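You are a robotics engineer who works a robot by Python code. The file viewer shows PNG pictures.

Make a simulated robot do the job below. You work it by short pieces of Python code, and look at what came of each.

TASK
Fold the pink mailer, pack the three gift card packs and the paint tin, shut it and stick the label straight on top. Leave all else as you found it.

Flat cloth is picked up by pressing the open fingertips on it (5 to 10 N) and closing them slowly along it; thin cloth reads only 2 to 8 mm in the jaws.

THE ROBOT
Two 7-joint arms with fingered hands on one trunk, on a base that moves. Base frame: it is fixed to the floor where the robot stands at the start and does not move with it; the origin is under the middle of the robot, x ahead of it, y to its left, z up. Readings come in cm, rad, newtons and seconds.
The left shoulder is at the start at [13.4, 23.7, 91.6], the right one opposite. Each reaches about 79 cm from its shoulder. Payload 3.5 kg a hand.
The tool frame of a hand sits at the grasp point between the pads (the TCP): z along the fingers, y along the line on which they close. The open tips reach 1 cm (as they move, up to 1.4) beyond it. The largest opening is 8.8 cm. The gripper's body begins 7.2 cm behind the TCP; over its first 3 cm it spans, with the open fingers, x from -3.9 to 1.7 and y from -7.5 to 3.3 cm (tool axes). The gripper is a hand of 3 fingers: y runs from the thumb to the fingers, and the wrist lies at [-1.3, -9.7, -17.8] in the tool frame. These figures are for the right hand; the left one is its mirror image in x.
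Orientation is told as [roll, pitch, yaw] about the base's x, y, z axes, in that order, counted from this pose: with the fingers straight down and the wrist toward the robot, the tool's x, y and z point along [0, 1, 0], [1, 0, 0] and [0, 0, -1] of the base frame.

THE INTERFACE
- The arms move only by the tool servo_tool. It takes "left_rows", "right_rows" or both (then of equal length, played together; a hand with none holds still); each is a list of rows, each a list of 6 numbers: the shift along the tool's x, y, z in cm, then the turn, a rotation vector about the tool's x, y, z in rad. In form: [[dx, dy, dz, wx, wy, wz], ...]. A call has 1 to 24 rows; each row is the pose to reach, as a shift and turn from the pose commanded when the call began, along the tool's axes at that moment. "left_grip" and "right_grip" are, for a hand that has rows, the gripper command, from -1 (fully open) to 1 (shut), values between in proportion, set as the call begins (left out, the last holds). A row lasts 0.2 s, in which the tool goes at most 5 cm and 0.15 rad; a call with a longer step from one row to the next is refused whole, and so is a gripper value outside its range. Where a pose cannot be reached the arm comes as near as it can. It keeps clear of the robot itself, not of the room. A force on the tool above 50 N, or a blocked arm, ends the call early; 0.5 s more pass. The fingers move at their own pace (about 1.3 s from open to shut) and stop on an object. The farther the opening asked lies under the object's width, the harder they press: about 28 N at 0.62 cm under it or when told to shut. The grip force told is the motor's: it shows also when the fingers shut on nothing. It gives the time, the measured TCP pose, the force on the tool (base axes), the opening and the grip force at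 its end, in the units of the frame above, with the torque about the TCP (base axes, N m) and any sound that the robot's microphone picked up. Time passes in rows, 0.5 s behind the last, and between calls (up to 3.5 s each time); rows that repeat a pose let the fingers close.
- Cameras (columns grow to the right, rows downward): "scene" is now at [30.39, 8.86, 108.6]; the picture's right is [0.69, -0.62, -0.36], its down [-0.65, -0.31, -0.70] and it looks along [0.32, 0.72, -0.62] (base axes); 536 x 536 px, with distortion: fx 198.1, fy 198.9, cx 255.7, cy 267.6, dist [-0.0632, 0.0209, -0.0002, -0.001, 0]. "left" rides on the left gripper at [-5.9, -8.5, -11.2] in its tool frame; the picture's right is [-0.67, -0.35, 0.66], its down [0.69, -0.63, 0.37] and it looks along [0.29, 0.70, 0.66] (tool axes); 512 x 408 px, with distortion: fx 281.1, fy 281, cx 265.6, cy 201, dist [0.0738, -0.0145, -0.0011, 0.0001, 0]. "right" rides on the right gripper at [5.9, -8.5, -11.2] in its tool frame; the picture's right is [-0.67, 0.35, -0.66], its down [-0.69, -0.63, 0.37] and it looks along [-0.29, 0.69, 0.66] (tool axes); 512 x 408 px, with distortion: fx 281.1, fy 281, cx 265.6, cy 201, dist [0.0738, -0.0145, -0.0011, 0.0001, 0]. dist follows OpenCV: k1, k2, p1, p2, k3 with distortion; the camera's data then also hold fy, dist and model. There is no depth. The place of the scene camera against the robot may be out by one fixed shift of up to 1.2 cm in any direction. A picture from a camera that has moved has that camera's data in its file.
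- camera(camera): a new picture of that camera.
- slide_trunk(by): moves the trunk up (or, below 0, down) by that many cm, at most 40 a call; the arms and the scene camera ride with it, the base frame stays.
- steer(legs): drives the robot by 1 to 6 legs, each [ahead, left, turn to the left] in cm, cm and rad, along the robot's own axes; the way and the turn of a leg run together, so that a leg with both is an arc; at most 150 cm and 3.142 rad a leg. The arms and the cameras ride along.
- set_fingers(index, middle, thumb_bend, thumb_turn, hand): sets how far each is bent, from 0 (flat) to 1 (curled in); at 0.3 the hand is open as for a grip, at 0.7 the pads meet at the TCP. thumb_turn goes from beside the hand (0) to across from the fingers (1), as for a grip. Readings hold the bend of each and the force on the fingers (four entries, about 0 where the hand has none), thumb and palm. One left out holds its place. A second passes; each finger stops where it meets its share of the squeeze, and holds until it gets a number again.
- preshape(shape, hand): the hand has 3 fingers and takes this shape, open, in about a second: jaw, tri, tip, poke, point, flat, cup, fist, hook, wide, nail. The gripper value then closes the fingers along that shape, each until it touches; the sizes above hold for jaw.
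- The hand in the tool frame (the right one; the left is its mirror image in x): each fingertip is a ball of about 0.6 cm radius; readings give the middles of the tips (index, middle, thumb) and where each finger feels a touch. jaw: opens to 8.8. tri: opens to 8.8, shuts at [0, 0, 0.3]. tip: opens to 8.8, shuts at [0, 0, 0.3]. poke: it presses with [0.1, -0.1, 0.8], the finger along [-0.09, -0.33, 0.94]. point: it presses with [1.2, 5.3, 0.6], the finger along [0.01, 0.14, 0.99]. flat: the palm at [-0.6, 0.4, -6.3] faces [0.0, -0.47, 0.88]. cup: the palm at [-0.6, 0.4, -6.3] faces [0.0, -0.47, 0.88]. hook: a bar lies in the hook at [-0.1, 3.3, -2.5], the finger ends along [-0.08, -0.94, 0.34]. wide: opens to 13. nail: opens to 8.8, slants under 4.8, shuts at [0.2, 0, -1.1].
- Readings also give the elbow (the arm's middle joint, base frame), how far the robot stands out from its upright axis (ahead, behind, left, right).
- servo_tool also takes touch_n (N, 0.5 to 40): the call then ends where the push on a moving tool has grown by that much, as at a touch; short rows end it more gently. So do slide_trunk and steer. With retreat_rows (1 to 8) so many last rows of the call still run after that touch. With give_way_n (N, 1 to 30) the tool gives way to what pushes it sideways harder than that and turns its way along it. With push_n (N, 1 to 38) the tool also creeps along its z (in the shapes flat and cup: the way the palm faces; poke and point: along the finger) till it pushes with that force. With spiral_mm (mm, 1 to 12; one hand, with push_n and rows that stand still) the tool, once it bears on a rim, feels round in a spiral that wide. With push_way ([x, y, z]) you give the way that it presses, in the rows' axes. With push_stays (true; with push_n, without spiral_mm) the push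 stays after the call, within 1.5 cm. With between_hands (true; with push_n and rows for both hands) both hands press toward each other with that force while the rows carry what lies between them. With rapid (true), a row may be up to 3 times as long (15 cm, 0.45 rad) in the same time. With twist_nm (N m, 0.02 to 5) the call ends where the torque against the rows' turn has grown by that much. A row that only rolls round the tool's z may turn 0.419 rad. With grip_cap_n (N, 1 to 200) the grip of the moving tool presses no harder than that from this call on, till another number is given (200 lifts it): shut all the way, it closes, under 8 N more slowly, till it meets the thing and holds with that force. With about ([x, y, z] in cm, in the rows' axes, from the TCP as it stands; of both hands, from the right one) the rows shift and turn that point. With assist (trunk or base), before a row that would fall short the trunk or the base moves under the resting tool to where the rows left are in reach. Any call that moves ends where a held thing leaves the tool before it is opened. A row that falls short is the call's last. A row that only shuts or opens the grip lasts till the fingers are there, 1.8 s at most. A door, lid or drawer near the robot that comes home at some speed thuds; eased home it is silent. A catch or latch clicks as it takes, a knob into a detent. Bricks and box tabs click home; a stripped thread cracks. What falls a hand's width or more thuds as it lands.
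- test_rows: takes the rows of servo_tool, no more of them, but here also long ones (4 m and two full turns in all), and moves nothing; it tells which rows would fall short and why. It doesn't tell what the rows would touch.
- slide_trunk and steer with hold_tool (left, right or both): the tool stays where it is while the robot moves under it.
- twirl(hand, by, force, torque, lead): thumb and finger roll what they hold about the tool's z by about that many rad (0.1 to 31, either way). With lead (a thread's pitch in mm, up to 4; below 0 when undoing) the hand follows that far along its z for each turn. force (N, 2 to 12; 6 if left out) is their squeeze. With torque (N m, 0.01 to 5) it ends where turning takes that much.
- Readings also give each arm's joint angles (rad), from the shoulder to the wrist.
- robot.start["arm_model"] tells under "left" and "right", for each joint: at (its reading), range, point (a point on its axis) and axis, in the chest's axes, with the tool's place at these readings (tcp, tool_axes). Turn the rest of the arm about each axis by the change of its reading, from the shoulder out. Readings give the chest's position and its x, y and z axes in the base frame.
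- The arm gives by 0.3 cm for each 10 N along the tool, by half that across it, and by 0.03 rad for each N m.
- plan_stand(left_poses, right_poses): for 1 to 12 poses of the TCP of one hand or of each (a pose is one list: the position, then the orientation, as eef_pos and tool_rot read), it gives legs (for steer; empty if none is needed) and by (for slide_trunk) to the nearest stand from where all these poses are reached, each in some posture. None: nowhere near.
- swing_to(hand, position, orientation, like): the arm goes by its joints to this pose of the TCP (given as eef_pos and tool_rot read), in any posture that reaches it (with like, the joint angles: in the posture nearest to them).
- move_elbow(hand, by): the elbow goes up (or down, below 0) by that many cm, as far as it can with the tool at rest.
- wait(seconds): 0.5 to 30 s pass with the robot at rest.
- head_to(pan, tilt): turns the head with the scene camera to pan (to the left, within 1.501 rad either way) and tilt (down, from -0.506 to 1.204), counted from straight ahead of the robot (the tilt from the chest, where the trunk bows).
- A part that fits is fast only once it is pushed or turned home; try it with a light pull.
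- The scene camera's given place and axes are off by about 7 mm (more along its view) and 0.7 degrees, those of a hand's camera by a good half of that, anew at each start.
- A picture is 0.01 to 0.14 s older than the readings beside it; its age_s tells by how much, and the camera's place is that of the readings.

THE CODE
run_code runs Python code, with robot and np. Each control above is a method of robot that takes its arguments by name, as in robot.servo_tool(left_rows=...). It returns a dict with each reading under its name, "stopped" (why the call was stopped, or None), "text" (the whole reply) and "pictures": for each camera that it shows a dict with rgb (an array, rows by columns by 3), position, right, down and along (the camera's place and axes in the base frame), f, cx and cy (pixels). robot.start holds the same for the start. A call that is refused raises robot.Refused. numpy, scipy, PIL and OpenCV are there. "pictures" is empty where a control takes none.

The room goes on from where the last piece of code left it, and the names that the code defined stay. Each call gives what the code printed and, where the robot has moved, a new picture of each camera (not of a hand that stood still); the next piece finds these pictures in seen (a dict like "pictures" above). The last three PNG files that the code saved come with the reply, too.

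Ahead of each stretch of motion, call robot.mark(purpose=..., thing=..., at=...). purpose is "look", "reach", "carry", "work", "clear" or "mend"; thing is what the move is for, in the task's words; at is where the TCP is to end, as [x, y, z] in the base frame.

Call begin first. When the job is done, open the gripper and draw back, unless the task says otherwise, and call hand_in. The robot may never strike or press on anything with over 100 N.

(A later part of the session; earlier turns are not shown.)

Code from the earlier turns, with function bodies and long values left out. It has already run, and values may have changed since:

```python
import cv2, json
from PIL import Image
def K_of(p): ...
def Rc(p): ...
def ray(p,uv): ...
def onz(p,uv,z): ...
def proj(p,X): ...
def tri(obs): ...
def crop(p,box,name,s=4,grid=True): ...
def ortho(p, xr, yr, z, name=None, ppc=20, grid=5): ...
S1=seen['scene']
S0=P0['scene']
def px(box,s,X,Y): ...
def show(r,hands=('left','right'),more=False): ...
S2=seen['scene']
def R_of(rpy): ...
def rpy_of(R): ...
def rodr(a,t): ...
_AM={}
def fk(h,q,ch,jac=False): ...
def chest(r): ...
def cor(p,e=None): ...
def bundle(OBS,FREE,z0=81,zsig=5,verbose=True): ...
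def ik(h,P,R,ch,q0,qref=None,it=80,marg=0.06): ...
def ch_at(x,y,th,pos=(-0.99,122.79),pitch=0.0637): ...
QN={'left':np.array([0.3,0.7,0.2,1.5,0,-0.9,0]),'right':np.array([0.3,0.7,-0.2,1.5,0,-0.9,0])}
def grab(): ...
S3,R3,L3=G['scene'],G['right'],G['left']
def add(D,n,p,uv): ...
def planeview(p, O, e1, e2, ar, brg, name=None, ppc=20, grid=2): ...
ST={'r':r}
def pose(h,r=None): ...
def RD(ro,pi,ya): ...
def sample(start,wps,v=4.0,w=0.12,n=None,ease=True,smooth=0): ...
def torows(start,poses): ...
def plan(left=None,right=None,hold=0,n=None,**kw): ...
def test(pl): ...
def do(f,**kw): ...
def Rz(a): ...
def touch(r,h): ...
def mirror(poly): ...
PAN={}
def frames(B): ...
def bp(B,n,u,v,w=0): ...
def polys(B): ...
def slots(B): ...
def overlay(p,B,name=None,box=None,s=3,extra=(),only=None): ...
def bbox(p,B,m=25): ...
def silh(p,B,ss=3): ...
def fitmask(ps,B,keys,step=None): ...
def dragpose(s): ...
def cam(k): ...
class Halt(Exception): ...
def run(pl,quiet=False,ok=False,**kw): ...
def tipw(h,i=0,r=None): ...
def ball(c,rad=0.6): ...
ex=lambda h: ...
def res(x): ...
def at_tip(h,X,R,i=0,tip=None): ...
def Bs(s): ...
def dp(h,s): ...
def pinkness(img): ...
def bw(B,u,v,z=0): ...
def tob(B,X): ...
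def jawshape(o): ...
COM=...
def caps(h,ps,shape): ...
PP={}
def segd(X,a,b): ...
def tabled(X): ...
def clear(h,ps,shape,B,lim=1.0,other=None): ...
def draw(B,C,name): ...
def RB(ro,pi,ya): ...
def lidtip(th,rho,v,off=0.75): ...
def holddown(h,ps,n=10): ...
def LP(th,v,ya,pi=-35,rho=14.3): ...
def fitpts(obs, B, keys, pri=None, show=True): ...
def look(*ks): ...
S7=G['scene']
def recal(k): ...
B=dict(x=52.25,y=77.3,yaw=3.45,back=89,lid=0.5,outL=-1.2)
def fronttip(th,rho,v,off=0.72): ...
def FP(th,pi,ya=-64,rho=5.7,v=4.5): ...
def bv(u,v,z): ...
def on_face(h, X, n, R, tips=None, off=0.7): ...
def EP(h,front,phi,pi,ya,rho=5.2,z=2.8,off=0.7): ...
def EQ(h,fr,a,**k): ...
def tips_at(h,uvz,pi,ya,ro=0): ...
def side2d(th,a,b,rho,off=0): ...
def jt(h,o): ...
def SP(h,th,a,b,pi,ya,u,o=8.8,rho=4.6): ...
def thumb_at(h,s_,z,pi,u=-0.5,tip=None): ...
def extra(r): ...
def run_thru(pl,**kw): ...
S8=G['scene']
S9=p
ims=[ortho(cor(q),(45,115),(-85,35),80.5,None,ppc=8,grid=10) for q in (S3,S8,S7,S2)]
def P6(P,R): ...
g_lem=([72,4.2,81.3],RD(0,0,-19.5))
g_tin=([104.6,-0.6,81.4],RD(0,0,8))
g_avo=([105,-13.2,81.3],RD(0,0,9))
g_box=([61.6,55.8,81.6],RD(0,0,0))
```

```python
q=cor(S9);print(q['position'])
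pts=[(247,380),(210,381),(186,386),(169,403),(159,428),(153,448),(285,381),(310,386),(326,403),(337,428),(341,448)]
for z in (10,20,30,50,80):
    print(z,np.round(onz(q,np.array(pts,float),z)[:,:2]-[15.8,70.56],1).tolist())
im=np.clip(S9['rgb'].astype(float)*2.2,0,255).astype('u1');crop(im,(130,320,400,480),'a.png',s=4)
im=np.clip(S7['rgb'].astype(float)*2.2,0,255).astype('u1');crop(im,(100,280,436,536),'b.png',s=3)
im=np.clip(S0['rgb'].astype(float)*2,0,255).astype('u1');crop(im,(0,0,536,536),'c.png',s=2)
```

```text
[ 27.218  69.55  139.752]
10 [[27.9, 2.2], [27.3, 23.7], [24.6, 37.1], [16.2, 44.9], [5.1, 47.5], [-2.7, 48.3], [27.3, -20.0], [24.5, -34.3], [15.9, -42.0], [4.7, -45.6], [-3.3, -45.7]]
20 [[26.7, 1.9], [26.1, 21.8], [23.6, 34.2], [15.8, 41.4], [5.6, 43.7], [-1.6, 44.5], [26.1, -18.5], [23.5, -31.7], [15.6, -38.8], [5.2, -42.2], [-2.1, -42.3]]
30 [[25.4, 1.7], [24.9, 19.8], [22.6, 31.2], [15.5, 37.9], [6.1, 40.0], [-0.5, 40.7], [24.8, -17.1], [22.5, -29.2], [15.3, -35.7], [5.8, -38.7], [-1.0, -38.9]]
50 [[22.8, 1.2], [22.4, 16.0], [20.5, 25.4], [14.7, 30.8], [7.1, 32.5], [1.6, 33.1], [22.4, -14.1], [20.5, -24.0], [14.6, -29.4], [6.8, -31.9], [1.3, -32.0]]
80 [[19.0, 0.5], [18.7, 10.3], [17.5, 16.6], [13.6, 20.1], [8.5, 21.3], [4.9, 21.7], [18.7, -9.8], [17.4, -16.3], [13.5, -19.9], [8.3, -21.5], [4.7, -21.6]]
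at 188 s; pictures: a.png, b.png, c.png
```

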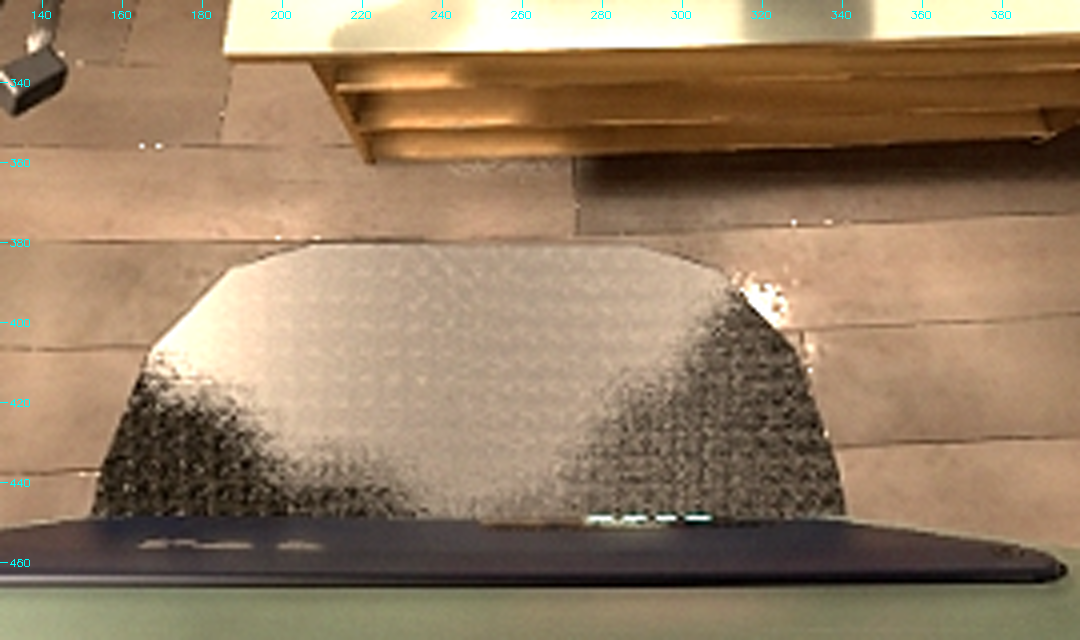

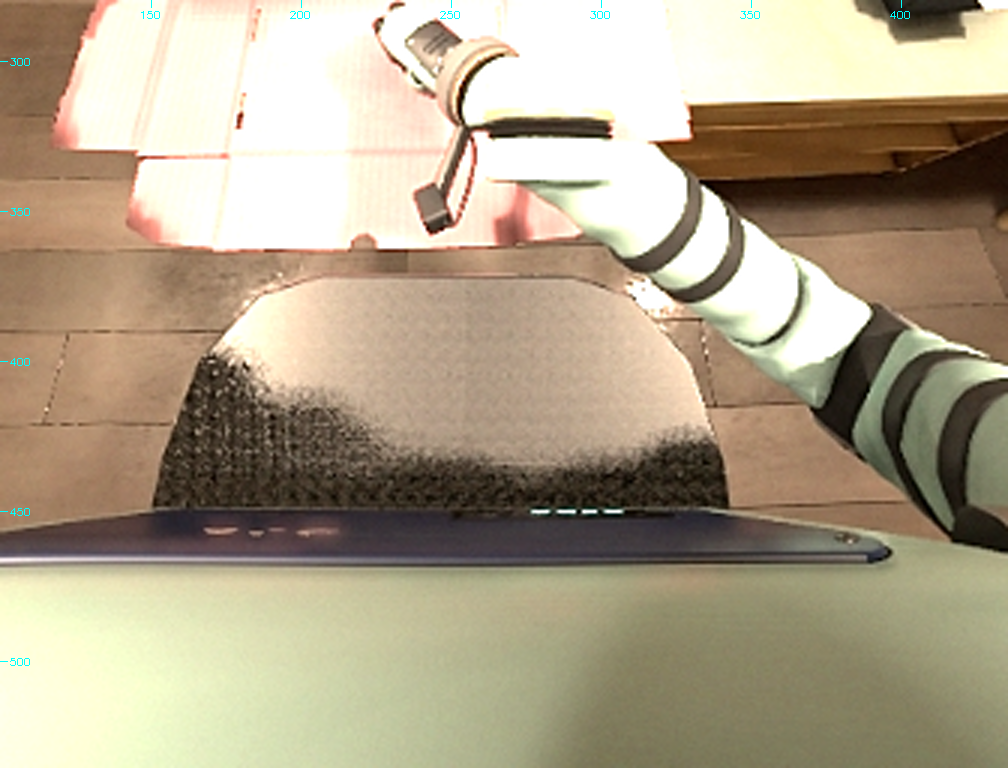

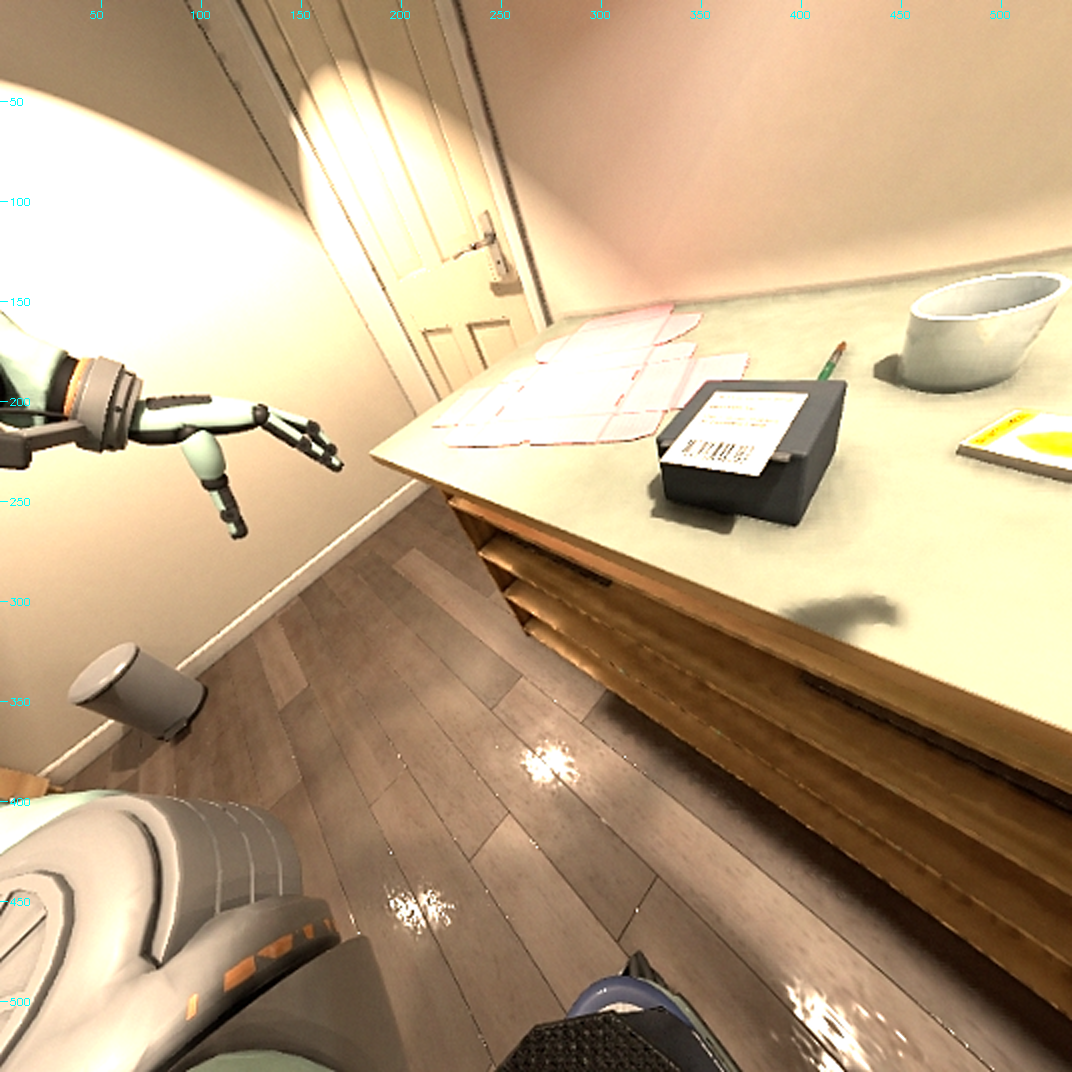

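```python
def chT(x,y,th,tr):
    T=[2.5,21.4,30.5,45.5];px_=np.interp(tr,T,[11.2,1.9,-1,-3]);pz=np.interp(tr,T,[91.5,113.6,122.8,138]);pi=np.interp(tr,T,[27.8,9,3.6,0])
    return ch_at(x,y,np.radians(th),(px_,pz),np.radians(pi))
def grid3(a,b,c,n=(12,12)):
    a,b,c=map(np.array,(a,b,c));s,t=np.meshgrid(np.linspace(0,1,n[0]),np.linspace(0,1,n[1]));return a+s.reshape(-1,1)*(b-a)+t.reshape(-1,1)*(c-a)
an=np.linspace(0,2*np.pi,24)
OB={'board':np.vstack([grid3((52,-3.5,80),(52.6,-45,80),(67.3,-3.5,106.6),(42,30)),grid3((70.5,-11,80),(70.5,-38,80),(65,-11,102),(14,14))]),
    'disp':np.vstack([grid3((54,16,87.7),(69.5,17,87.7),(53.5,29.5,87.7)),grid3((57,16,80),(69.5,17,80),(57,16,87.7)),grid3((56.5,29,80),(69,30,80),(56.5,29,87.7))]),
    'cup':np.vstack([np.c_[84+4.7*np.cos(an),13.5+4.7*np.sin(an),np.full(24,z)] for z in (82,85,88.3)]),
    'pans':grid3((78,3,82),(97,5,82),(82,-28,82),(10,14))}
def boxpts(B):
    T=frames(B);return np.vstack([PP[n]@T[n][0].T+T[n][1] for n in PAN])
def armcaps(h,q,ch):
    P,R,p=fk(h,q,ch);return [(p[1],p[3],6.0,'upper'),(p[3],p[5],5.0,'fore')],(P,R),p
def obclear(C,obs):
    out={}
    for n,X in obs.items():
        d=[(segd(X,a,b)-rr,cn) for a,b,rr,cn in C];m=min(d);out[n]=(round(float(m[0]),1),m[1])
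    w=max((max(a[0],b[0])+rr,cn) for a,b,rr,cn in C);out['wall']=(round(110.8-w[0],1),w[1])
    return out
G={'lem':([72,4.2,81.3],RD(0,0,-19.5)),'tin':([104.6,-0.6,81.4],RD(0,0,8)),'avo':([105,-13.2,81.3],RD(0,0,9)),'box0':([61.6,51,81.6],RD(0,0,0)),'box0b':([61.6,61,81.6],RD(0,0,0)),'box90':([59,55,81.6],RD(0,0,90))}
obs=dict(OB,box=boxpts(B))
for st in [(19,10,-60,20),(19,14,-45,14),(21,12,-90,22),(21,8,-30,10),(23,0,-15,8)]:
    ch=chT(*st);print(st,'shoulder',np.round(fk('left',QN['left'],ch)[2][1],1))
    for k,(P,R) in G.items():
        q,ep,er,p=ik('left',np.array(P),R,ch,QN['left'],np.array([0.8,1.2,-1.0,1.5,0.3,-0.7,0.5]))
        C,_,_=armcaps('left',q,ch)
        oc=obclear(C,obs)
        print('  ',k,'err',round(ep,1),round(er,2),'q',np.round(q,2),'elb',np.round(p[3]),{n:v[0] for n,v in oc.items() if v[0]<8})
```

```text
(19, 10, -60, 20) shoulder [ 43.   16.1 111.3]
   lem err 0.0 0.0 q [-0.36  0.94  0.23  2.43  0.93 -1.77  1.71] elb [59. 37. 96.] {'board': 7.1, 'disp': 4.2, 'box': 5.0}
   tin err 0.0 0.0 q [ 0.75  1.26 -0.6   0.9   1.18 -1.22  1.46] elb [ 73.  17. 105.] {}
   avo err 1.3 0.03 q [ 1.18  0.87 -0.56  0.33  0.84 -1.18  1.33] elb [ 70.   2. 105.] {'board': 0.5}
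   box0 err 31.7 1.0 q [-1.09  0.35  0.72  2.14 -0.4   0.42  1.89] elb [ 35.  46. 103.] {'disp': 5.4, 'box': 3.9}
   box0b err 30.4 0.78 q [-1.09  0.45  0.69  1.75 -0.46  0.61  1.78] elb [ 37.  47. 104.] {'box': -1.1}
   box90 err 0.0 0.0 q [ 0.22  0.32  2.32  2.08  0.24 -1.99  0.79] elb [53. 22. 83.] {'disp': -4.5, 'box': 3.8}
(19, 14, -45, 14) shoulder [ 42.7  24.1 103.9]
   lem err 0.0 0.0 q [ 0.64 -0.24  0.49  2.44  0.52 -2.47  0.75] elb [45. 10. 77.] {'board': 7.1, 'disp': 1.5}
   tin err 0.0 0.0 q [ 1.28  0.9  -0.52  0.76  0.97 -1.52  1.4 ] elb [72. 17. 98.] {'disp': 4.5, 'cup': 4.9}
   avo err 5.2 0.13 q [ 1.73  0.58 -2.37  0.16 -1.17  1.14 -2.5 ] elb [ 68.   5. 102.] {'board': 3.4}
   box0 err 0.0 0.0 q [-1.09  0.21  1.17  2.28  1.65 -1.13  0.29] elb [23. 49. 99.] {'box': 6.9}
   box0b err 0.0 0.0 q [-1.09  0.3   1.21  1.89  1.92 -1.12 -0.08] elb [ 26.  51. 100.] {'box': 6.9}
   box90 err 0.0 0.0 q [ 0.92  0.58  2.14  2.39 -0.21 -1.92  0.25] elb [66. 22. 84.] {'disp': -5.8, 'box': 4.1}
(21, 12, -90, 22) shoulder [ 44.9   6.1 113.7]
   lem err 1.3 0.03 q [-1.02  0.32  0.61  2.45  0.69 -1.35  1.42] elb [ 52.  35. 102.] {'board': 7.5, 'disp': 6.8}
   tin err 0.0 0.0 q [-0.51  1.13  0.6   1.12  1.08 -1.2   1.43] elb [ 72.  16. 105.] {}
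   avo err 0.0 0.0 q [ 0.22  1.58 -0.79  0.83  1.61 -0.9   1.62] elb [ 75.   2. 112.] {'board': 2.7}
   box0 err 46.4 1.37 q [-1.09  1.08 -0.65  2.09  0.67  1.8   0.12] elb [ 67.  28. 112.] {'disp': -4.7}
   box0b err 41.8 1.08 q [-1.09  0.76 -0.61  1.44  0.6   1.66  0.51] elb [ 60.  33. 108.] {'disp': 2.0, 'box': 0.4}
   box90 err 15.5 0.46 q [-1.09 -0.34  1.28  1.94 -2.8   1.65 -2.4 ] elb [ 33.  33. 102.] {'box': 4.3}
(21, 8, -30, 10) shoulder [42.9 22.9 98.9]
   lem err 2.8 0.08 q [ 1.38  1.48 -1.02  2.45  1.49 -1.83  2.21] elb [ 71.  36. 102.] {'board': 7.0, 'disp': 6.7, 'box': -2.8}
   tin err 0.0 0.0 q [ 1.48  0.76 -0.54  0.91  1.01 -1.71  1.44] elb [74. 18. 94.] {'disp': 0.7, 'cup': 1.6}
   avo err 3.0 0.05 q [ 1.69  0.5  -0.65  0.57  0.87 -1.57  1.48] elb [71.  8. 97.] {'disp': 4.8, 'cup': 6.2}
   box0 err 0.0 0.0 q [-1.06  0.49  1.27  2.25  1.85 -1.15  0.26] elb [24. 48. 98.] {'box': 6.9}
   box0b err 0.0 0.0 q [-0.91  0.55  1.35  1.84  2.03 -1.35 -0.01] elb [27. 50. 95.] {'box': 6.9}
   box90 err 0.0 0.0 q [ 1.12  0.61  1.86  2.38 -0.25 -2.06  0.21] elb [69. 25. 83.] {'disp': -5.7, 'box': 3.2}
(23, 0, -15, 8) shoulder [41.2 19.8 96.4]
   lem err 3.2 0.1 q [ 1.57  1.39 -1.05  2.45  1.55 -1.77  2.05] elb [ 67.  37. 100.] {'board': 7.3, 'disp': 4.9, 'box': -1.8}
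   tin err 0.0 0.0 q [ 1.63  0.57 -0.57  0.9   1.01 -1.73  1.36] elb [73. 16. 92.] {'disp': -1.0, 'cup': 0.7}
   avo err 3.0 0.06 q [ 1.8   0.32 -0.65  0.61  0.87 -1.62  1.44] elb [71.  7. 95.] {'board': 7.5, 'disp': 3.3, 'cup': 5.8}
   box0 err 0.0 0.0 q [-0.72  0.77  1.34  2.09  1.97 -1.48  0.3 ] elb [25. 46. 91.] {'box': 6.7}
   box0b err 0.0 0.0 q [-0.59  0.87  1.38  1.66  2.06 -1.64  0.04] elb [29. 47. 90.] {'box': 6.4}
   box90 err 0.0 0.0 q [ 1.18  0.54  1.61  2.26 -0.17 -2.2   0.37] elb [67. 26. 80.] {'disp': -5.4, 'box': 2.3}
at 188 s; pictures: none, as the robot has not moved
```

```python
V=look('left','right')
im=np.clip(V['left']['rgb'].astype(float)*2.0,0,255).astype('u1');crop(im,(0,0,512,408),'a.png',s=2)
print(V['left']['position'],V['left']['along'],proj(cor(V['left']),[[39,70,20],[39,45,20],[39,95,20],[52,70,0]]))
```

```text
[ 39.37  89.22 103.35] [ 0.693 -0.457 -0.558] [[601.352 311.464]
 [561.647 194.91 ]
 [662.076 492.521]
 [527.678 326.178]]
at 188 s; pictures: a.png
```

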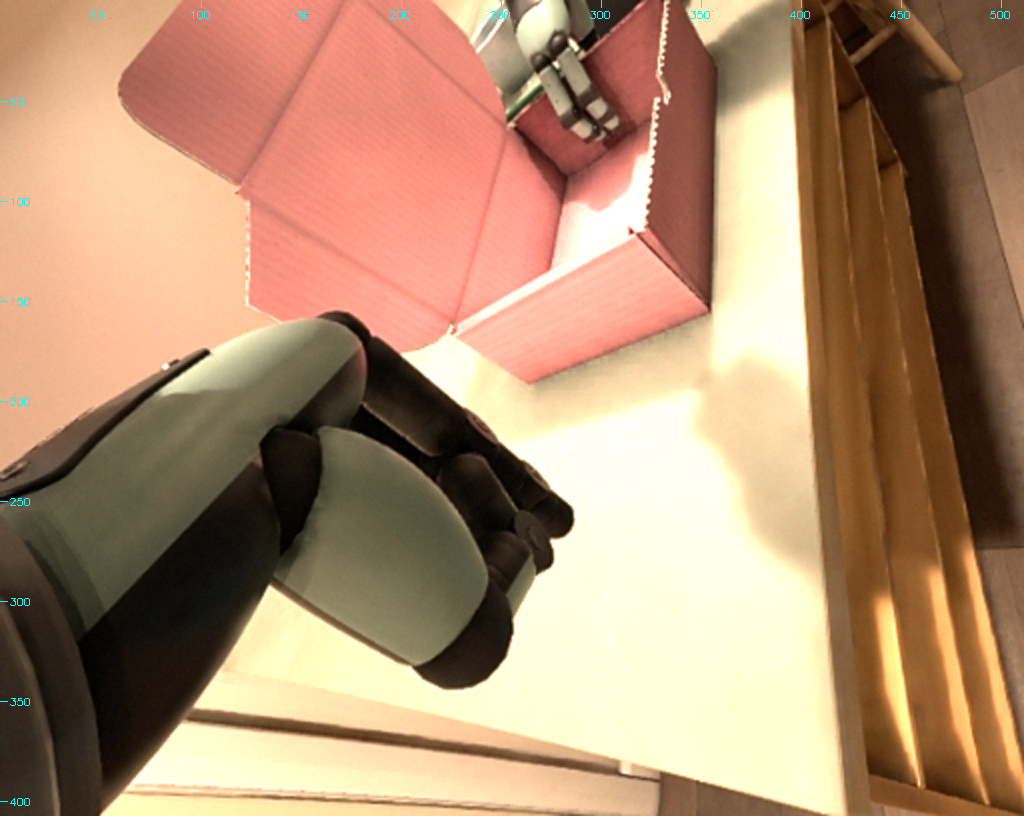

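```python
L9=V['left'];q=cor(L9)
print(np.round(onz(q,np.array([(453,86),(465,165),(486,275),(506,380)],float),0),1))
print(np.round(onz(q,np.array([(480,40)],float),0),1),'stool foot')
q2=cor(S9)
print(np.round(onz(q2,np.array([(223,360),(300,359),(390,355),(428,371)],float),0),1))
print(np.round(onz(q2,np.array([(208,335)],float),77),1))
q3=cor(S1)
print(np.round(onz(q3,np.array([(238,398),(100,442),(0,478),(287,409)],float),0),1), np.round(onz(q3,np.array([(264,333)],float),77),1))
print(np.round(onz(q3,np.array([(340,365),(462,535)],float),0),1),'right wall')
```

```text
[[ 59.4 -24.7   0. ]
 [ 59.1  16.6   0. ]
 [ 58.4  56.8   0. ]
 [ 58.4  83.1   0. ]]
[[ 48.5 -44.2   0. ]] stool foot
[[ 56.8  89.1   0. ]
 [ 57.3  37.9   0. ]
 [ 58.6 -25.1   0. ]
 [ 48.1 -47.1   0. ]]
[[48.  83.8 77. ]]
[[ 58.9 -23.8   0. ]
 [ 57.8  31.9   0. ]
 [ 58.   57.3   0. ]
 [ 48.  -45.6   0. ]] [[ 49.7 -17.1  77. ]]
[[ 59.3 -86.7  -0. ]
 [ -5.1 -94.8   0. ]] right wall
at 188 s; pictures: none, as the robot has not moved
```

```python
P,R=pose('right')
Rt=RD(0,0,88)
pl=plan(right=[(P+[0,0,7.5],R),(P+[-3,-1,12.5],R),(np.array([51.5,41,99.5]),Rt)],v=3.5,smooth=1)
for ps in pl['right']: print(np.round(ps[0],1),clear('right',ps,3.8,B,0.4))
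t=test(pl)
robot.mark(purpose='clear',thing='pink mailer',at=[51.5,41,99.5])
r=run(pl)
```

```text
[61.9 44.2 85.3] []
[61.9 44.2 88. ] []
[61.4 44.  91. ] []
[60.1 43.6 93.7] []
[58.1 43.  95.9] []
[55.6 42.2 97.5] []
[53.2 41.5 98.7] []
[51.5 41.  99.5] []
8 rows: every row is in reach
right fingertips at the last pose, as now bent (base frame): [[51.1, 43.6, 99.2], [52.5, 43.6, 99.2], [51.4, 38.4, 99.2]]
t 190.3 stopped None
right pos [51.87, 40.91, 99.28] rot [-0.004, 0.001, 1.528] F [0.7, -0.1, -0.1] open 3.82 gf 0.1 ff [0.1, 0.0, 0.1, 0.1, 0.0, 0.0]
   q [1.85, 1.642, -2.176, 2.037, -0.895, 0.867, 1.464] elbow [30.59, 19.98, 132.38] tips [[0.48, 2.5, 0.28], [-0.93, 2.64, 0.29], [-0.04, -2.68, 0.31]] T [-0.02, -0.02, -0.02]
  | right joints allow a turn about the tool's z of: [0.524, -4.014]
   miss right [ 0.37 -0.09 -0.22] 0.5
at 190 s; pictures: scene, right
```

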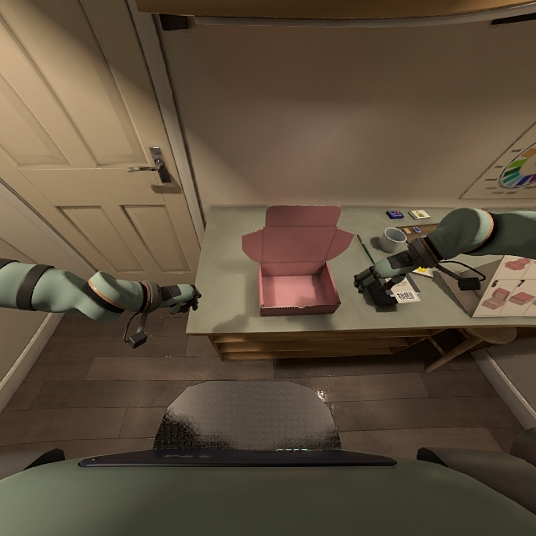

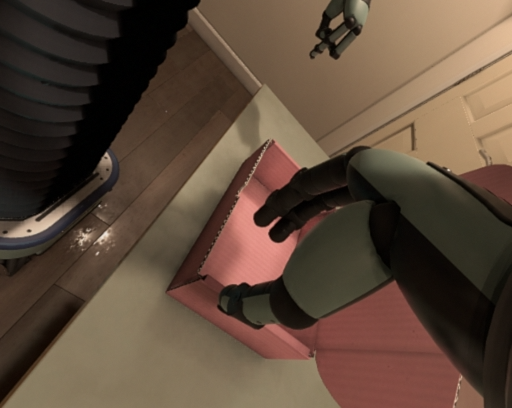

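```python
V=grab();R10=V['right'];S10=V['scene']
im=np.clip(R10['rgb'].astype(float)*2.5,0,255).astype('u1');crop(im,(0,0,220,300),'a.png',s=4)
q=cor(R10);q['rgb']=im
a=ortho(q,(0,62),(30,110),12,None,ppc=8,grid=5);b=ortho(q,(0,62),(30,110),20,None,ppc=8,grid=5)
Image.fromarray(np.vstack([a,b])).save('b.png');print(q['position'])
```

```text
[ 45.297  32.473 110.93 ]
at 190 s; pictures: a.png, b.png
```

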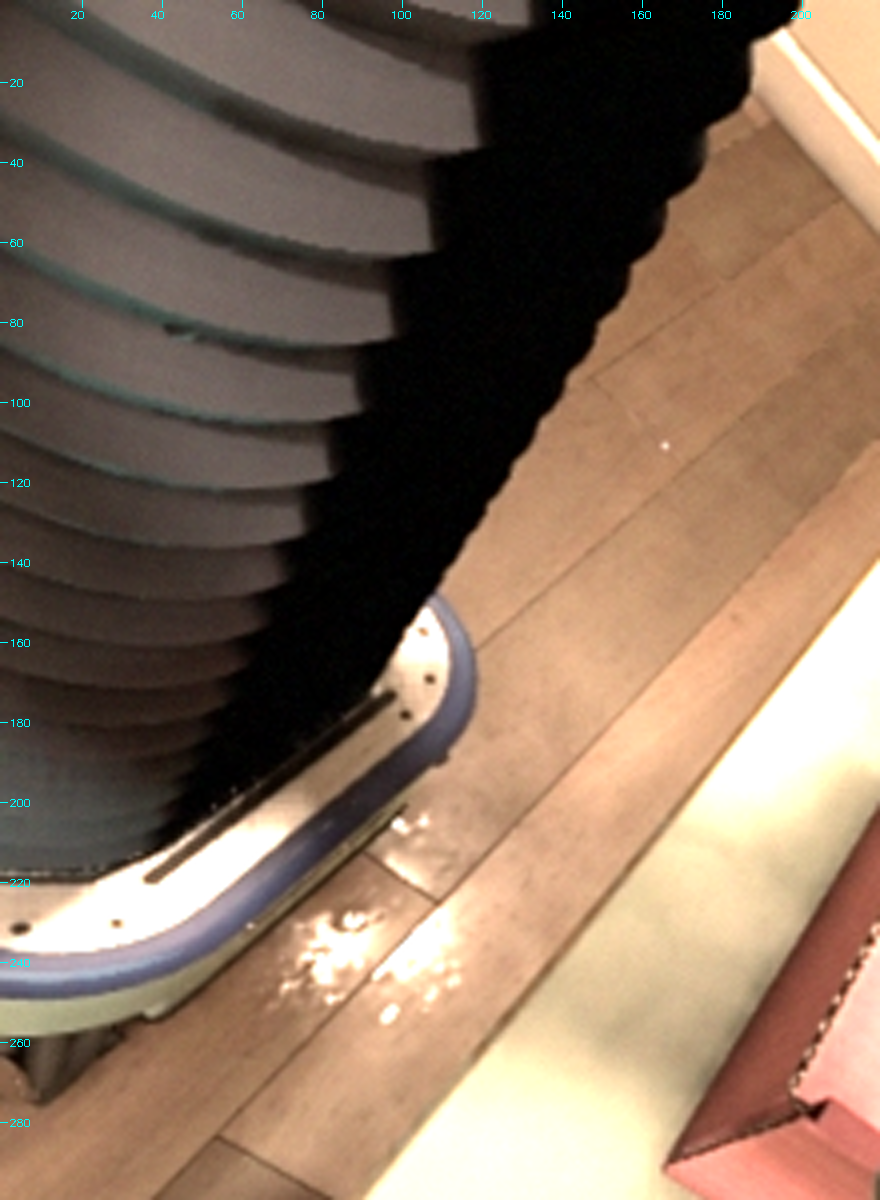

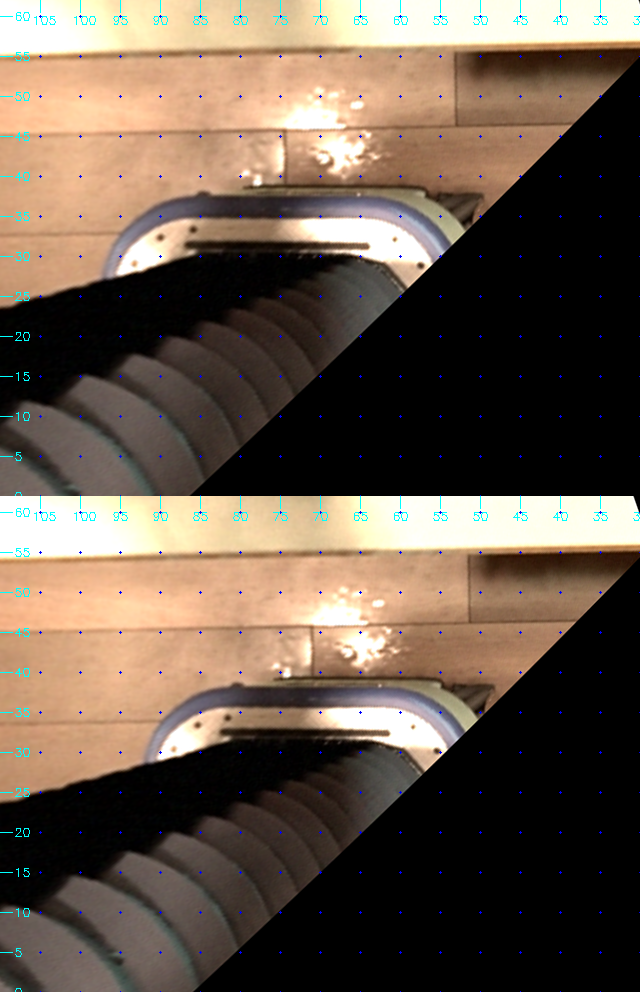

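```python
q=cor(R10);print(np.round(onz(q,np.array([(10,275),(28,262),(0,263)],float),5)-[15.8,70.56,0],1))
def chQ(x,y,th): return ch_at(x,y,np.radians(th),(-0.5,121.66),0.074)
qr=np.array(ST['r']['right_joint angles'])
print('max reach',[round(np.linalg.norm(np.diff(fk('right',np.array([0,0.5,0,a,0,0,0]),chQ(0,0,0))[2][[1,5]],axis=0)),1) for a in (0.035,0.2,0.4,0.6,0.8,1.0)])
G={'tin':([104.6,-0.6,81.4],RD(0,0,8)),'avo':([105,-13.2,81.3],RD(0,0,9)),'boxR':([61.6,50.5,81.6],RD(0,0,90)),'boxM':([61.6,57,81.6],RD(0,0,90)),'lem':([72,4.2,81.3],RD(0,0,-19.5))}
for st in [(25,4,50),(25,4,60),(25.5,0,70),(25,8,50),(25,8,60)]:
    ch=chQ(*st);print(st,'shoulder',np.round(fk('right',qr,ch)[2][1],1))
    for k,(P,R) in G.items():
      for qq in (np.array([0.6,1.4,-1.8,1.2,-0.3,0.8,1.0]),):
        q,ep,er,p=ik('right',np.array(P),R,ch,qq)
        C,_,_=armcaps('right',q,ch)
        oc=obclear(C,obs)
        print('  ',k,'err',round(ep,1),round(er,2),'q',np.round(q,2),'elb',np.round(p[3]),'d',round(np.linalg.norm(p[5]-p[1]),1),{n:v[0] for n,v in oc.items() if v[0]<9})
```

```text
[[ 21.2 -19.4   5. ]
 [ 21.7 -14.7   5. ]
 [ 17.4 -18.2   5. ]]
max reach [np.float64(58.8), np.float64(59.0), np.float64(58.7), np.float64(57.8), np.float64(56.3), np.float64(54.3)]
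(25, 4, 50) shoulder [ 46.3  -7.1 123.6]
   tin err 0.2 0.0 q [ 1.32  1.17 -2.51  1.01  1.04 -0.09  1.91] elb [ 77.  -7. 121.] d 54.2 {'board': 8.7}
   avo err 0.0 0.0 q [ 1.01  1.4  -2.16  0.94  0.43  0.09  2.13] elb [ 75. -16. 120.] d 54.9 {'board': 7.6}
   boxR err 0.6 0.02 q [ 1.65  0.09 -2.51  0.83  0.07  0.14  2.42] elb [ 59.  20. 119.] d 56.0 {'box': 3.0}
   boxM err 3.8 0.05 q [ 1.33  0.08 -1.65  0.5  -1.47  0.51  2.9 ] elb [ 59.  18. 111.] d 58.3 {'box': 3.2}
   lem err 0.0 0.0 q [ 0.13  1.03 -0.71  2.2   1.04 -2.29  2.94] elb [ 67. -22. 104.] d 31.7 {'board': -5.6}
(25, 4, 60) shoulder [ 47.9  -3.2 123.6]
   tin err 0.0 0.0 q [ 0.95  1.51 -1.98  1.16  0.87 -0.22  1.88] elb [ 78. -10. 121.] d 52.3 {'board': 8.9}
   avo err 0.0 0.0 q [ 0.47  1.6  -1.63  1.03  0.77  0.08  1.72] elb [ 76. -15. 120.] d 53.9 {'board': 7.9}
   boxR err 0.0 0.0 q [ 1.66  0.38 -2.43  1.16  0.4  -0.11  2.11] elb [ 63.  23. 122.] d 52.3 {'box': 2.7}
   boxM err 0.0 0.0 q [ 1.53  0.16 -2.51  0.6  -0.19  0.28  2.63] elb [ 58.  24. 116.] d 57.8 {'box': 2.5}
   lem err 0.0 0.0 q [-0.21  1.04 -0.45  2.29  0.97 -2.25  2.94] elb [ 68. -21. 105.] d 29.5 {'board': -5.8}
(25.5, 0, 70) shoulder [ 49.3  -3.1 123.6]
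   tin err 0.0 0.0 q [ 0.36  1.65 -1.37  1.26  0.81 -0.31  1.94] elb [ 79. -11. 122.] d 50.8 {'board': 8.9}
   avo err 0.0 0.0 q [-0.03  1.68 -1.26  1.14  1.82  0.13  0.75] elb [ 78. -15. 122.] d 52.5 {}
   boxR err 0.0 0.0 q [ 1.63  0.53 -2.43  1.2   0.4  -0.15  2.16] elb [ 64.  23. 122.] d 51.8 {'box': 2.7}
   boxM err 0.0 0.0 q [ 1.52  0.31 -2.51  0.67 -0.22  0.22  2.72] elb [ 59.  25. 117.] d 57.3 {'box': 2.5}
   lem err 0.0 0.0 q [-0.4   0.88 -0.24  2.31  0.94 -2.34  2.94] elb [ 67. -22. 103.] d 28.9 {'board': -5.6}
(25, 8, 50) shoulder [ 46.3  -3.1 123.6]
   tin err 0.0 0.0 q [ 1.27  1.26 -2.46  1.02  0.65 -0.05  2.21] elb [ 77.  -6. 121.] d 54.0 {'board': 8.8}
   avo err 0.0 0.0 q [ 0.86  1.44 -2.02  0.87  0.38  0.17  2.07] elb [ 75. -14. 119.] d 55.6 {'board': 6.8}
   boxR err 0.0 0.0 q [ 1.69  0.24 -2.42  1.13  0.42 -0.07  2.04] elb [ 63.  22. 121.] d 52.7 {'box': 2.7}
   boxM err 0.0 0.0 q [ 1.55  0.01 -2.51  0.54 -0.17  0.33  2.54] elb [ 57.  24. 115.] d 58.1 {'box': 2.5}
   lem err 0.0 0.0 q [ 0.06  1.18 -0.74  2.27  0.98 -2.13  2.94] elb [ 68. -21. 108.] d 30.1 {'board': -4.6}
(25, 8, 60) shoulder [ 47.9   0.8 123.6]
   tin err 0.0 0.0 q [ 0.78  1.57 -1.82  1.15  0.83 -0.16  1.83] elb [ 77.  -8. 121.] d 52.4 {'board': 8.7}
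   avo err 0.0 0.0 q [ 0.36  1.59 -1.61  0.94  0.78  0.2   1.67] elb [ 76. -12. 119.] d 54.9 {'board': 7.4}
   boxR err 0.0 0.0 q [ 1.63  0.53 -2.31  1.38  0.4  -0.28  2.04] elb [ 67.  24. 123.] d 48.9 {'box': 2.5}
   boxM err 0.6 0.01 q [ 1.65  0.27 -2.51  0.99  0.38  0.02  2.19] elb [ 61.  28. 121.] d 54.4 {'box': 2.8}
   lem err 0.0 0.0 q [-0.34  1.18 -0.44  2.34  0.88 -2.07  2.94] elb [ 68. -20. 109.] d 28.3 {'board': -4.5}
at 190 s; pictures: none, as the robot has not moved
```

```python
def base(r=None):
    return np.array((r or ST['r'])['robot x, y, heading'],float)
def Vm(t):
    return np.eye(2) if abs(t)<1e-6 else np.array([[np.sin(t),-(1-np.cos(t))],[1-np.cos(t),np.sin(t)]])/t
def R2(t): return np.array([[np.cos(t),-np.sin(t)],[np.sin(t),np.cos(t)]])
def legs_to(goals,b=None):
    b=base() if b is None else b;L=[]
    for g in goals:
        g=np.array([g[0],g[1],np.radians(g[2])]);dt=g[2]-b[2]
        v=np.linalg.solve(Vm(dt),R2(b[2]).T@(g[:2]-b[:2]));L.append([round(float(v[0]),2),round(float(v[1]),2),round(float(dt),4)]);b=g
    return L
def sim_drive(L,shapes,obs,n=12,lim=8):
    b0=base();b=b0.copy();ch=chest(ST['r']);C0={}
    for h in ('left','right'):
        C0[h]=armcaps(h,np.array(ST['r'][h+'_joint angles']),ch)[0]+caps(h,pose(h),shapes[h])
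    worst={}
    for leg in L:
        for s in np.linspace(0,1,n+1)[1:]:
            t=leg[2]*s;p=b[:2]+R2(b[2])@Vm(t)@(np.array(leg[:2])*s);th=b[2]+t
            M=np.eye(3);M[:2,:2]=R2(th-b0[2]);o=np.r_[p,0]-M@np.r_[b0[:2],0]
            cs=np.array([[23.5,15],[23.5,-15],[22,21],[22,-21],[-23.5,15],[-23.5,-15],[-22,21],[-22,-21],[0,23],[0,-23]])@R2(th).T+p
            worst['base xmax']=max(worst.get('base xmax',0),round(cs[:,0].max(),1))
            for h in C0:
                oc=obclear([(M@a+o,M@c+o,rr,cn) for a,c,rr,cn in C0[h]],obs)
                for k,v in oc.items():
                    if v[0]<lim and v[0]<worst.get((h,k),(99,))[0]: worst[(h,k)]=v+(round(s,2),)
        b=np.r_[p,th]
    print('end',np.round(b,2),worst)
L=legs_to([(25,6,60)]);print(L)
sim_drive(L,{'left':'poke','right':3.8},obs,n=24,lim=12)
```

```text
[[-25.34, -63.44, 1.0512]]
end [25.    6.    1.05] {'base xmax': np.float64(54.2), ('right', 'box'): (10.9, 'mid2', np.float64(0.04)), ('right', 'disp'): (10.7, 'thumb2', np.float64(0.38))}
at 190 s; pictures: none, as the robot has not moved
```

```python
robot.mark(purpose='reach',thing='paint tin',at=[68.7,22.3,99.3])
r=do('steer',legs=L);show(r,more=True);print(base())
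robot.mark(purpose='look',thing='paint tin',at=[float(v) for v in pose('right')[0]])
r=do('head_to',pan=-0.95,tilt=0.72);print(r['chest position'],r['head pan, tilt'])
```

```text
t 194.5 stopped None
left pos [29.83, 42.01, 93.38] rot [0.007, -0.138, 0.071] F [0.4, -0.4, -0.8] open 0.01 gf 0.1 ff [0.0, 0.0, 0.0, 0.0, 0.0, 0.0]
   q [1.368, 1.36, -1.845, 2.431, 0.424, -0.574, 1.309] elbow [-5.28, 49.93, 124.89] tips [[-0.17, 0.12, 0.34], [0.84, -0.26, -4.07], [-0.45, -0.25, -3.45]] T [-0.02, 0.03, 0.01]
right pos [67.69, 20.37, 99.54] rot [-0.002, 0.001, 2.54] F [0.3, 0.4, 0.3] open 3.82 gf 0.1 ff [0.1, 0.0, 0.1, 0.1, 0.1, 0.1]
   q [1.852, 1.641, -2.176, 2.039, -0.897, 0.869, 1.466] elbow [74.39, -8.84, 132.43] tips [[0.48, 2.5, 0.28], [-0.93, 2.64, 0.29], [-0.04, -2.68, 0.31]] T [0.02, -0.01, 0.01]
  | cut short: leg 1
[23.75   5.5    1.005]
[23.4, 5.05, 121.74] [-0.951, 0.719]
at 196 s; pictures: scene, right, left
```

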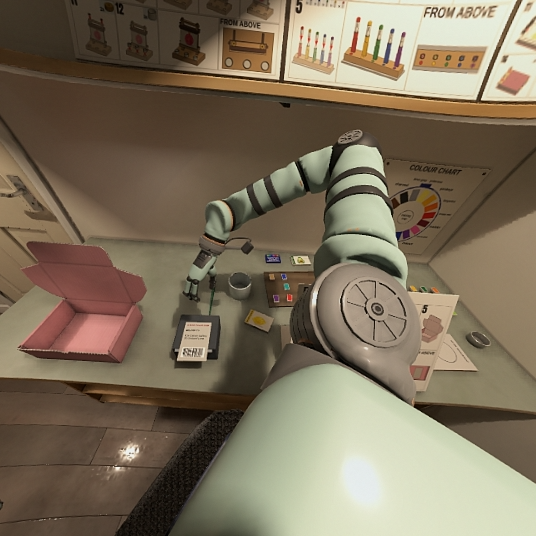

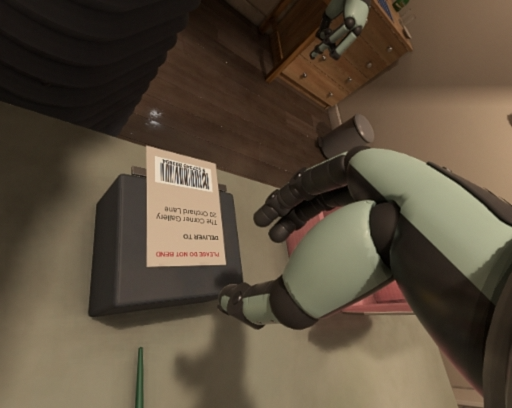

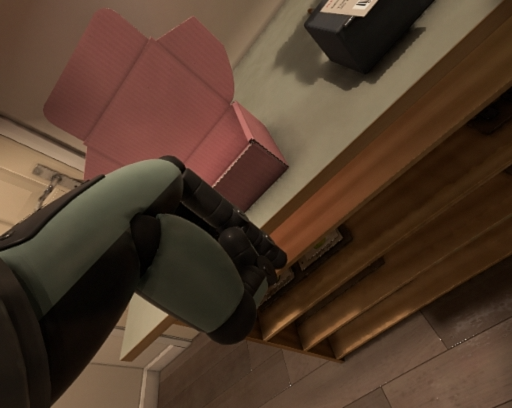

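```python
V=grab();S11=V['scene'];R11=V['right'];L11=V['left']
print(ST['r']['text'][-420:])
q=cor(R10);q['rgb']=np.clip(R10['rgb'].astype(float)*3,0,255).astype('u1')
a=ortho(q,(10,52),(40,100),80,None,ppc=10,grid=5)
q=cor(R11);q['rgb']=np.clip(R11['rgb'].astype(float)*3,0,255).astype('u1')
b=ortho(q,(20,62),(-20,40),80,None,ppc=10,grid=5)
Image.fromarray(np.vstack([a,b])).save('a.png')
crop(S11,(255,235,325,285),'b.png',s=14)
ortho(cor(S11),(60,116),(-25,35),81.2,'c.png',ppc=16,grid=5);print(cor(S11)['position'])
```

```text
0.29], [-0.04, -2.68, 0.31]]
right_joint angles: [1.85, 1.641, -2.176, 2.037, -0.897, 0.869, 1.466]
right_elbow: [74.39, -8.84, 132.43]
trunk travel left (down, up): [-29.2, 16.2]
robot x, y, heading: [23.74, 5.51, 1.005]
stands out: [41.9, 25.4, 55.7, 58.1]
chest position: [23.4, 5.05, 121.74]
chest axes: [[0.5361, 0.841, -0.0733], [-0.8432, 0.5375, 0.0003], [0.0397, 0.0617, 0.9973]]
head pan, tilt: [-0.951, 0.719]
[ 34.645   7.643 141.184]
at 196 s; pictures: a.png, b.png, c.png
```

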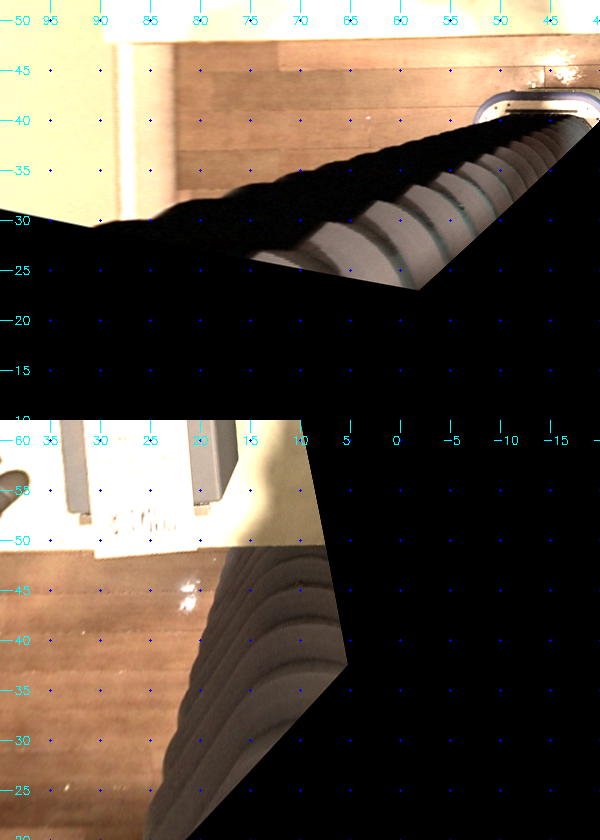

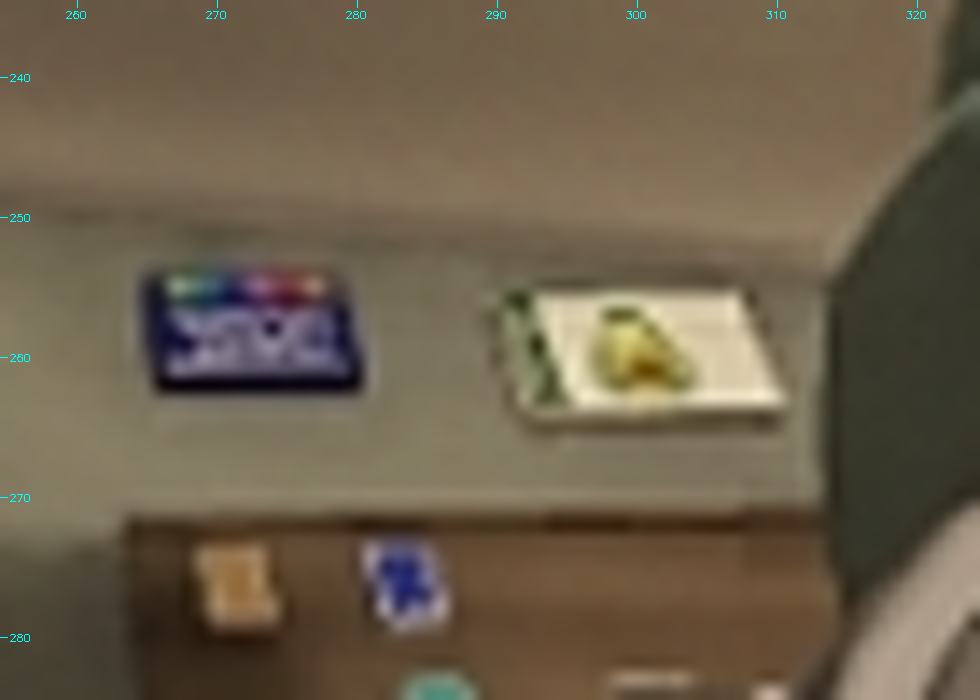

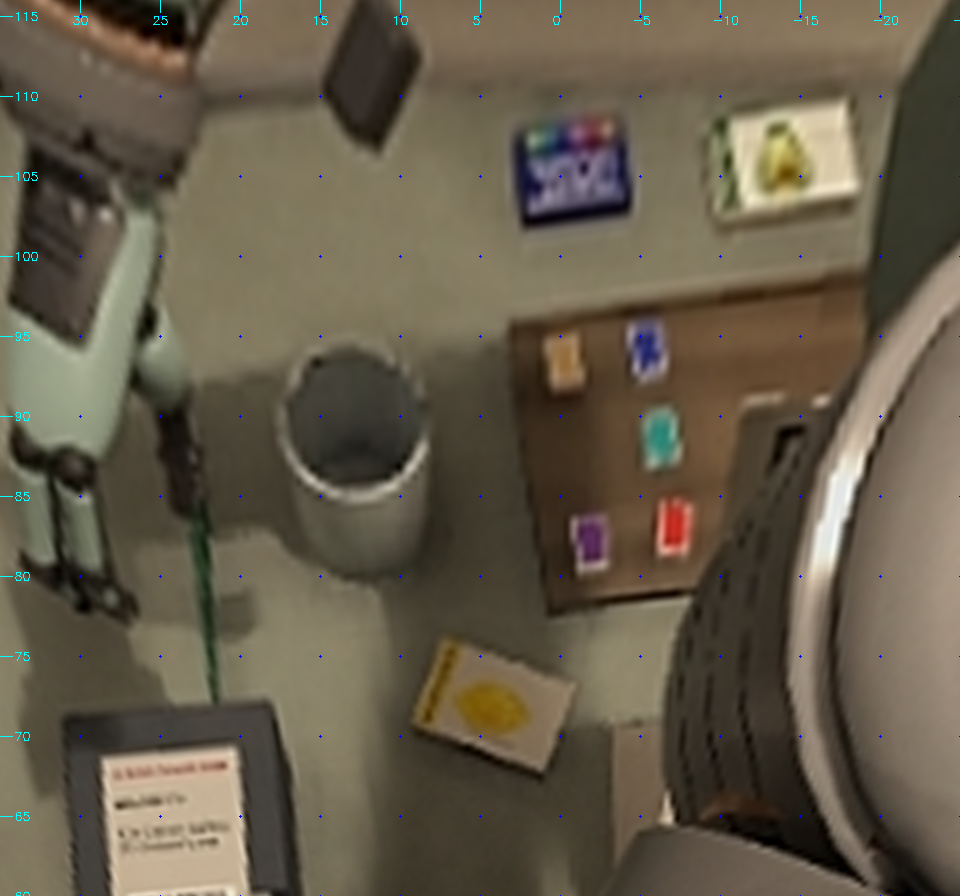

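```python
def simarm(pl,h,shape,obs,lim=9,every=1,q=None,ch=None,pr=True):
    q=np.array(ST['r'][h+'_joint angles']) if q is None else q;ch=ch or chest(ST['r'])
    for i,ps in enumerate(pl[h]):
        q,ep,er,p=ik(h,ps[0],ps[1],ch,q,it=30)
        C=armcaps(h,q,ch)[0]+caps(h,ps,shape);oc=obclear(C,obs)
        if pr and (i%every==0 or i==len(pl[h])-1): print(i,np.round(ps[0],1),'err',round(ep,1),'q',np.round(q,2),'elb',np.round(p[3]),{n:v for n,v in oc.items() if v[0]<lim})
    return q
pl=plan(right=[(np.array([84,11,99.5]),RD(0,0,85)),(np.array([97,3,96]),RD(0,0,28)),(np.array([102.8,-1,89.5]),RD(0,0,6))],v=4,w=0.135,smooth=2)
simarm(pl,'right',6.6,obs,every=2);t=test(pl)
```

```text
0 [69.1 19.6 99.4] err 0.0 q [ 1.84  1.66 -2.18  2.01 -0.89  0.86  1.48] elb [ 74. -10. 132.] {}
2 [72.7 17.6 99.5] err 0.0 q [ 1.86  1.79 -2.23  2.01 -0.92  0.79  1.64] elb [ 73. -13. 132.] {}
4 [76.6 15.3 99.5] err 0.0 q [ 1.86  1.9  -2.25  1.98 -0.97  0.73  1.82] elb [ 72. -17. 131.] {}
6 [80.6 13.  99.5] err 0.0 q [ 1.85  1.99 -2.25  1.94 -1.04  0.67  2.03] elb [ 71. -19. 131.] {}
8 [84.3 10.8 99.2] err 0.0 q [ 1.82  2.04 -2.24  1.9  -1.13  0.59  2.29] elb [ 70. -20. 130.] {}
10 [87.8  8.7 98.5] err 0.0 q [ 1.76  2.05 -2.22  1.86 -1.27  0.48  2.63] elb [ 70. -20. 130.] {}
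12 [91.1  6.6 97.6] err 0.4 q [ 1.65  2.03 -2.17  1.81 -1.49  0.4   2.94] elb [ 70. -20. 131.] {}
14 [94.5  4.5 96.6] err 1.9 q [ 1.83  1.99 -2.37  1.71 -1.77  0.41  2.94] elb [ 71. -19. 130.] {}
16 [98.   2.3 94.5] err 3.3 q [ 1.64  1.88 -2.28  1.57 -1.9   0.4   2.94] elb [ 72. -16. 130.] {'wall': (np.float64(7.4), 'mid1')}
18 [101.5  -0.1  91. ] err 0.0 q [ 1.62  1.7  -2.51  1.44  1.1  -0.31  1.62] elb [ 74. -12. 130.] {'pans': (8.2, 'thumb2'), 'wall': (np.float64(3.9), 'mid1')}
19 [102.8  -1.   89.5] err 0.0 q [ 1.53  1.63 -2.5   1.35  1.11 -0.26  1.69] elb [ 75. -10. 128.] {'pans': (6.8, 'thumb2'), 'wall': (np.float64(2.6), 'mid1')}
20 rows: right hand would fall short: row 19, 20 (row 19: joint 1 at its end (1 is at the shoulder); short by 1.7 cm and 0.087 rad; another posture of the arm reaches the last pose; with assist the robot looks for a place from which the rows are in reach)
right fingertips at the last pose, as now bent (base frame): [[105.3, -0.3, 89.3], [105.4, -1.7, 89.3], [100.2, -1.4, 89.3]]
at 196 s; pictures: scene
```

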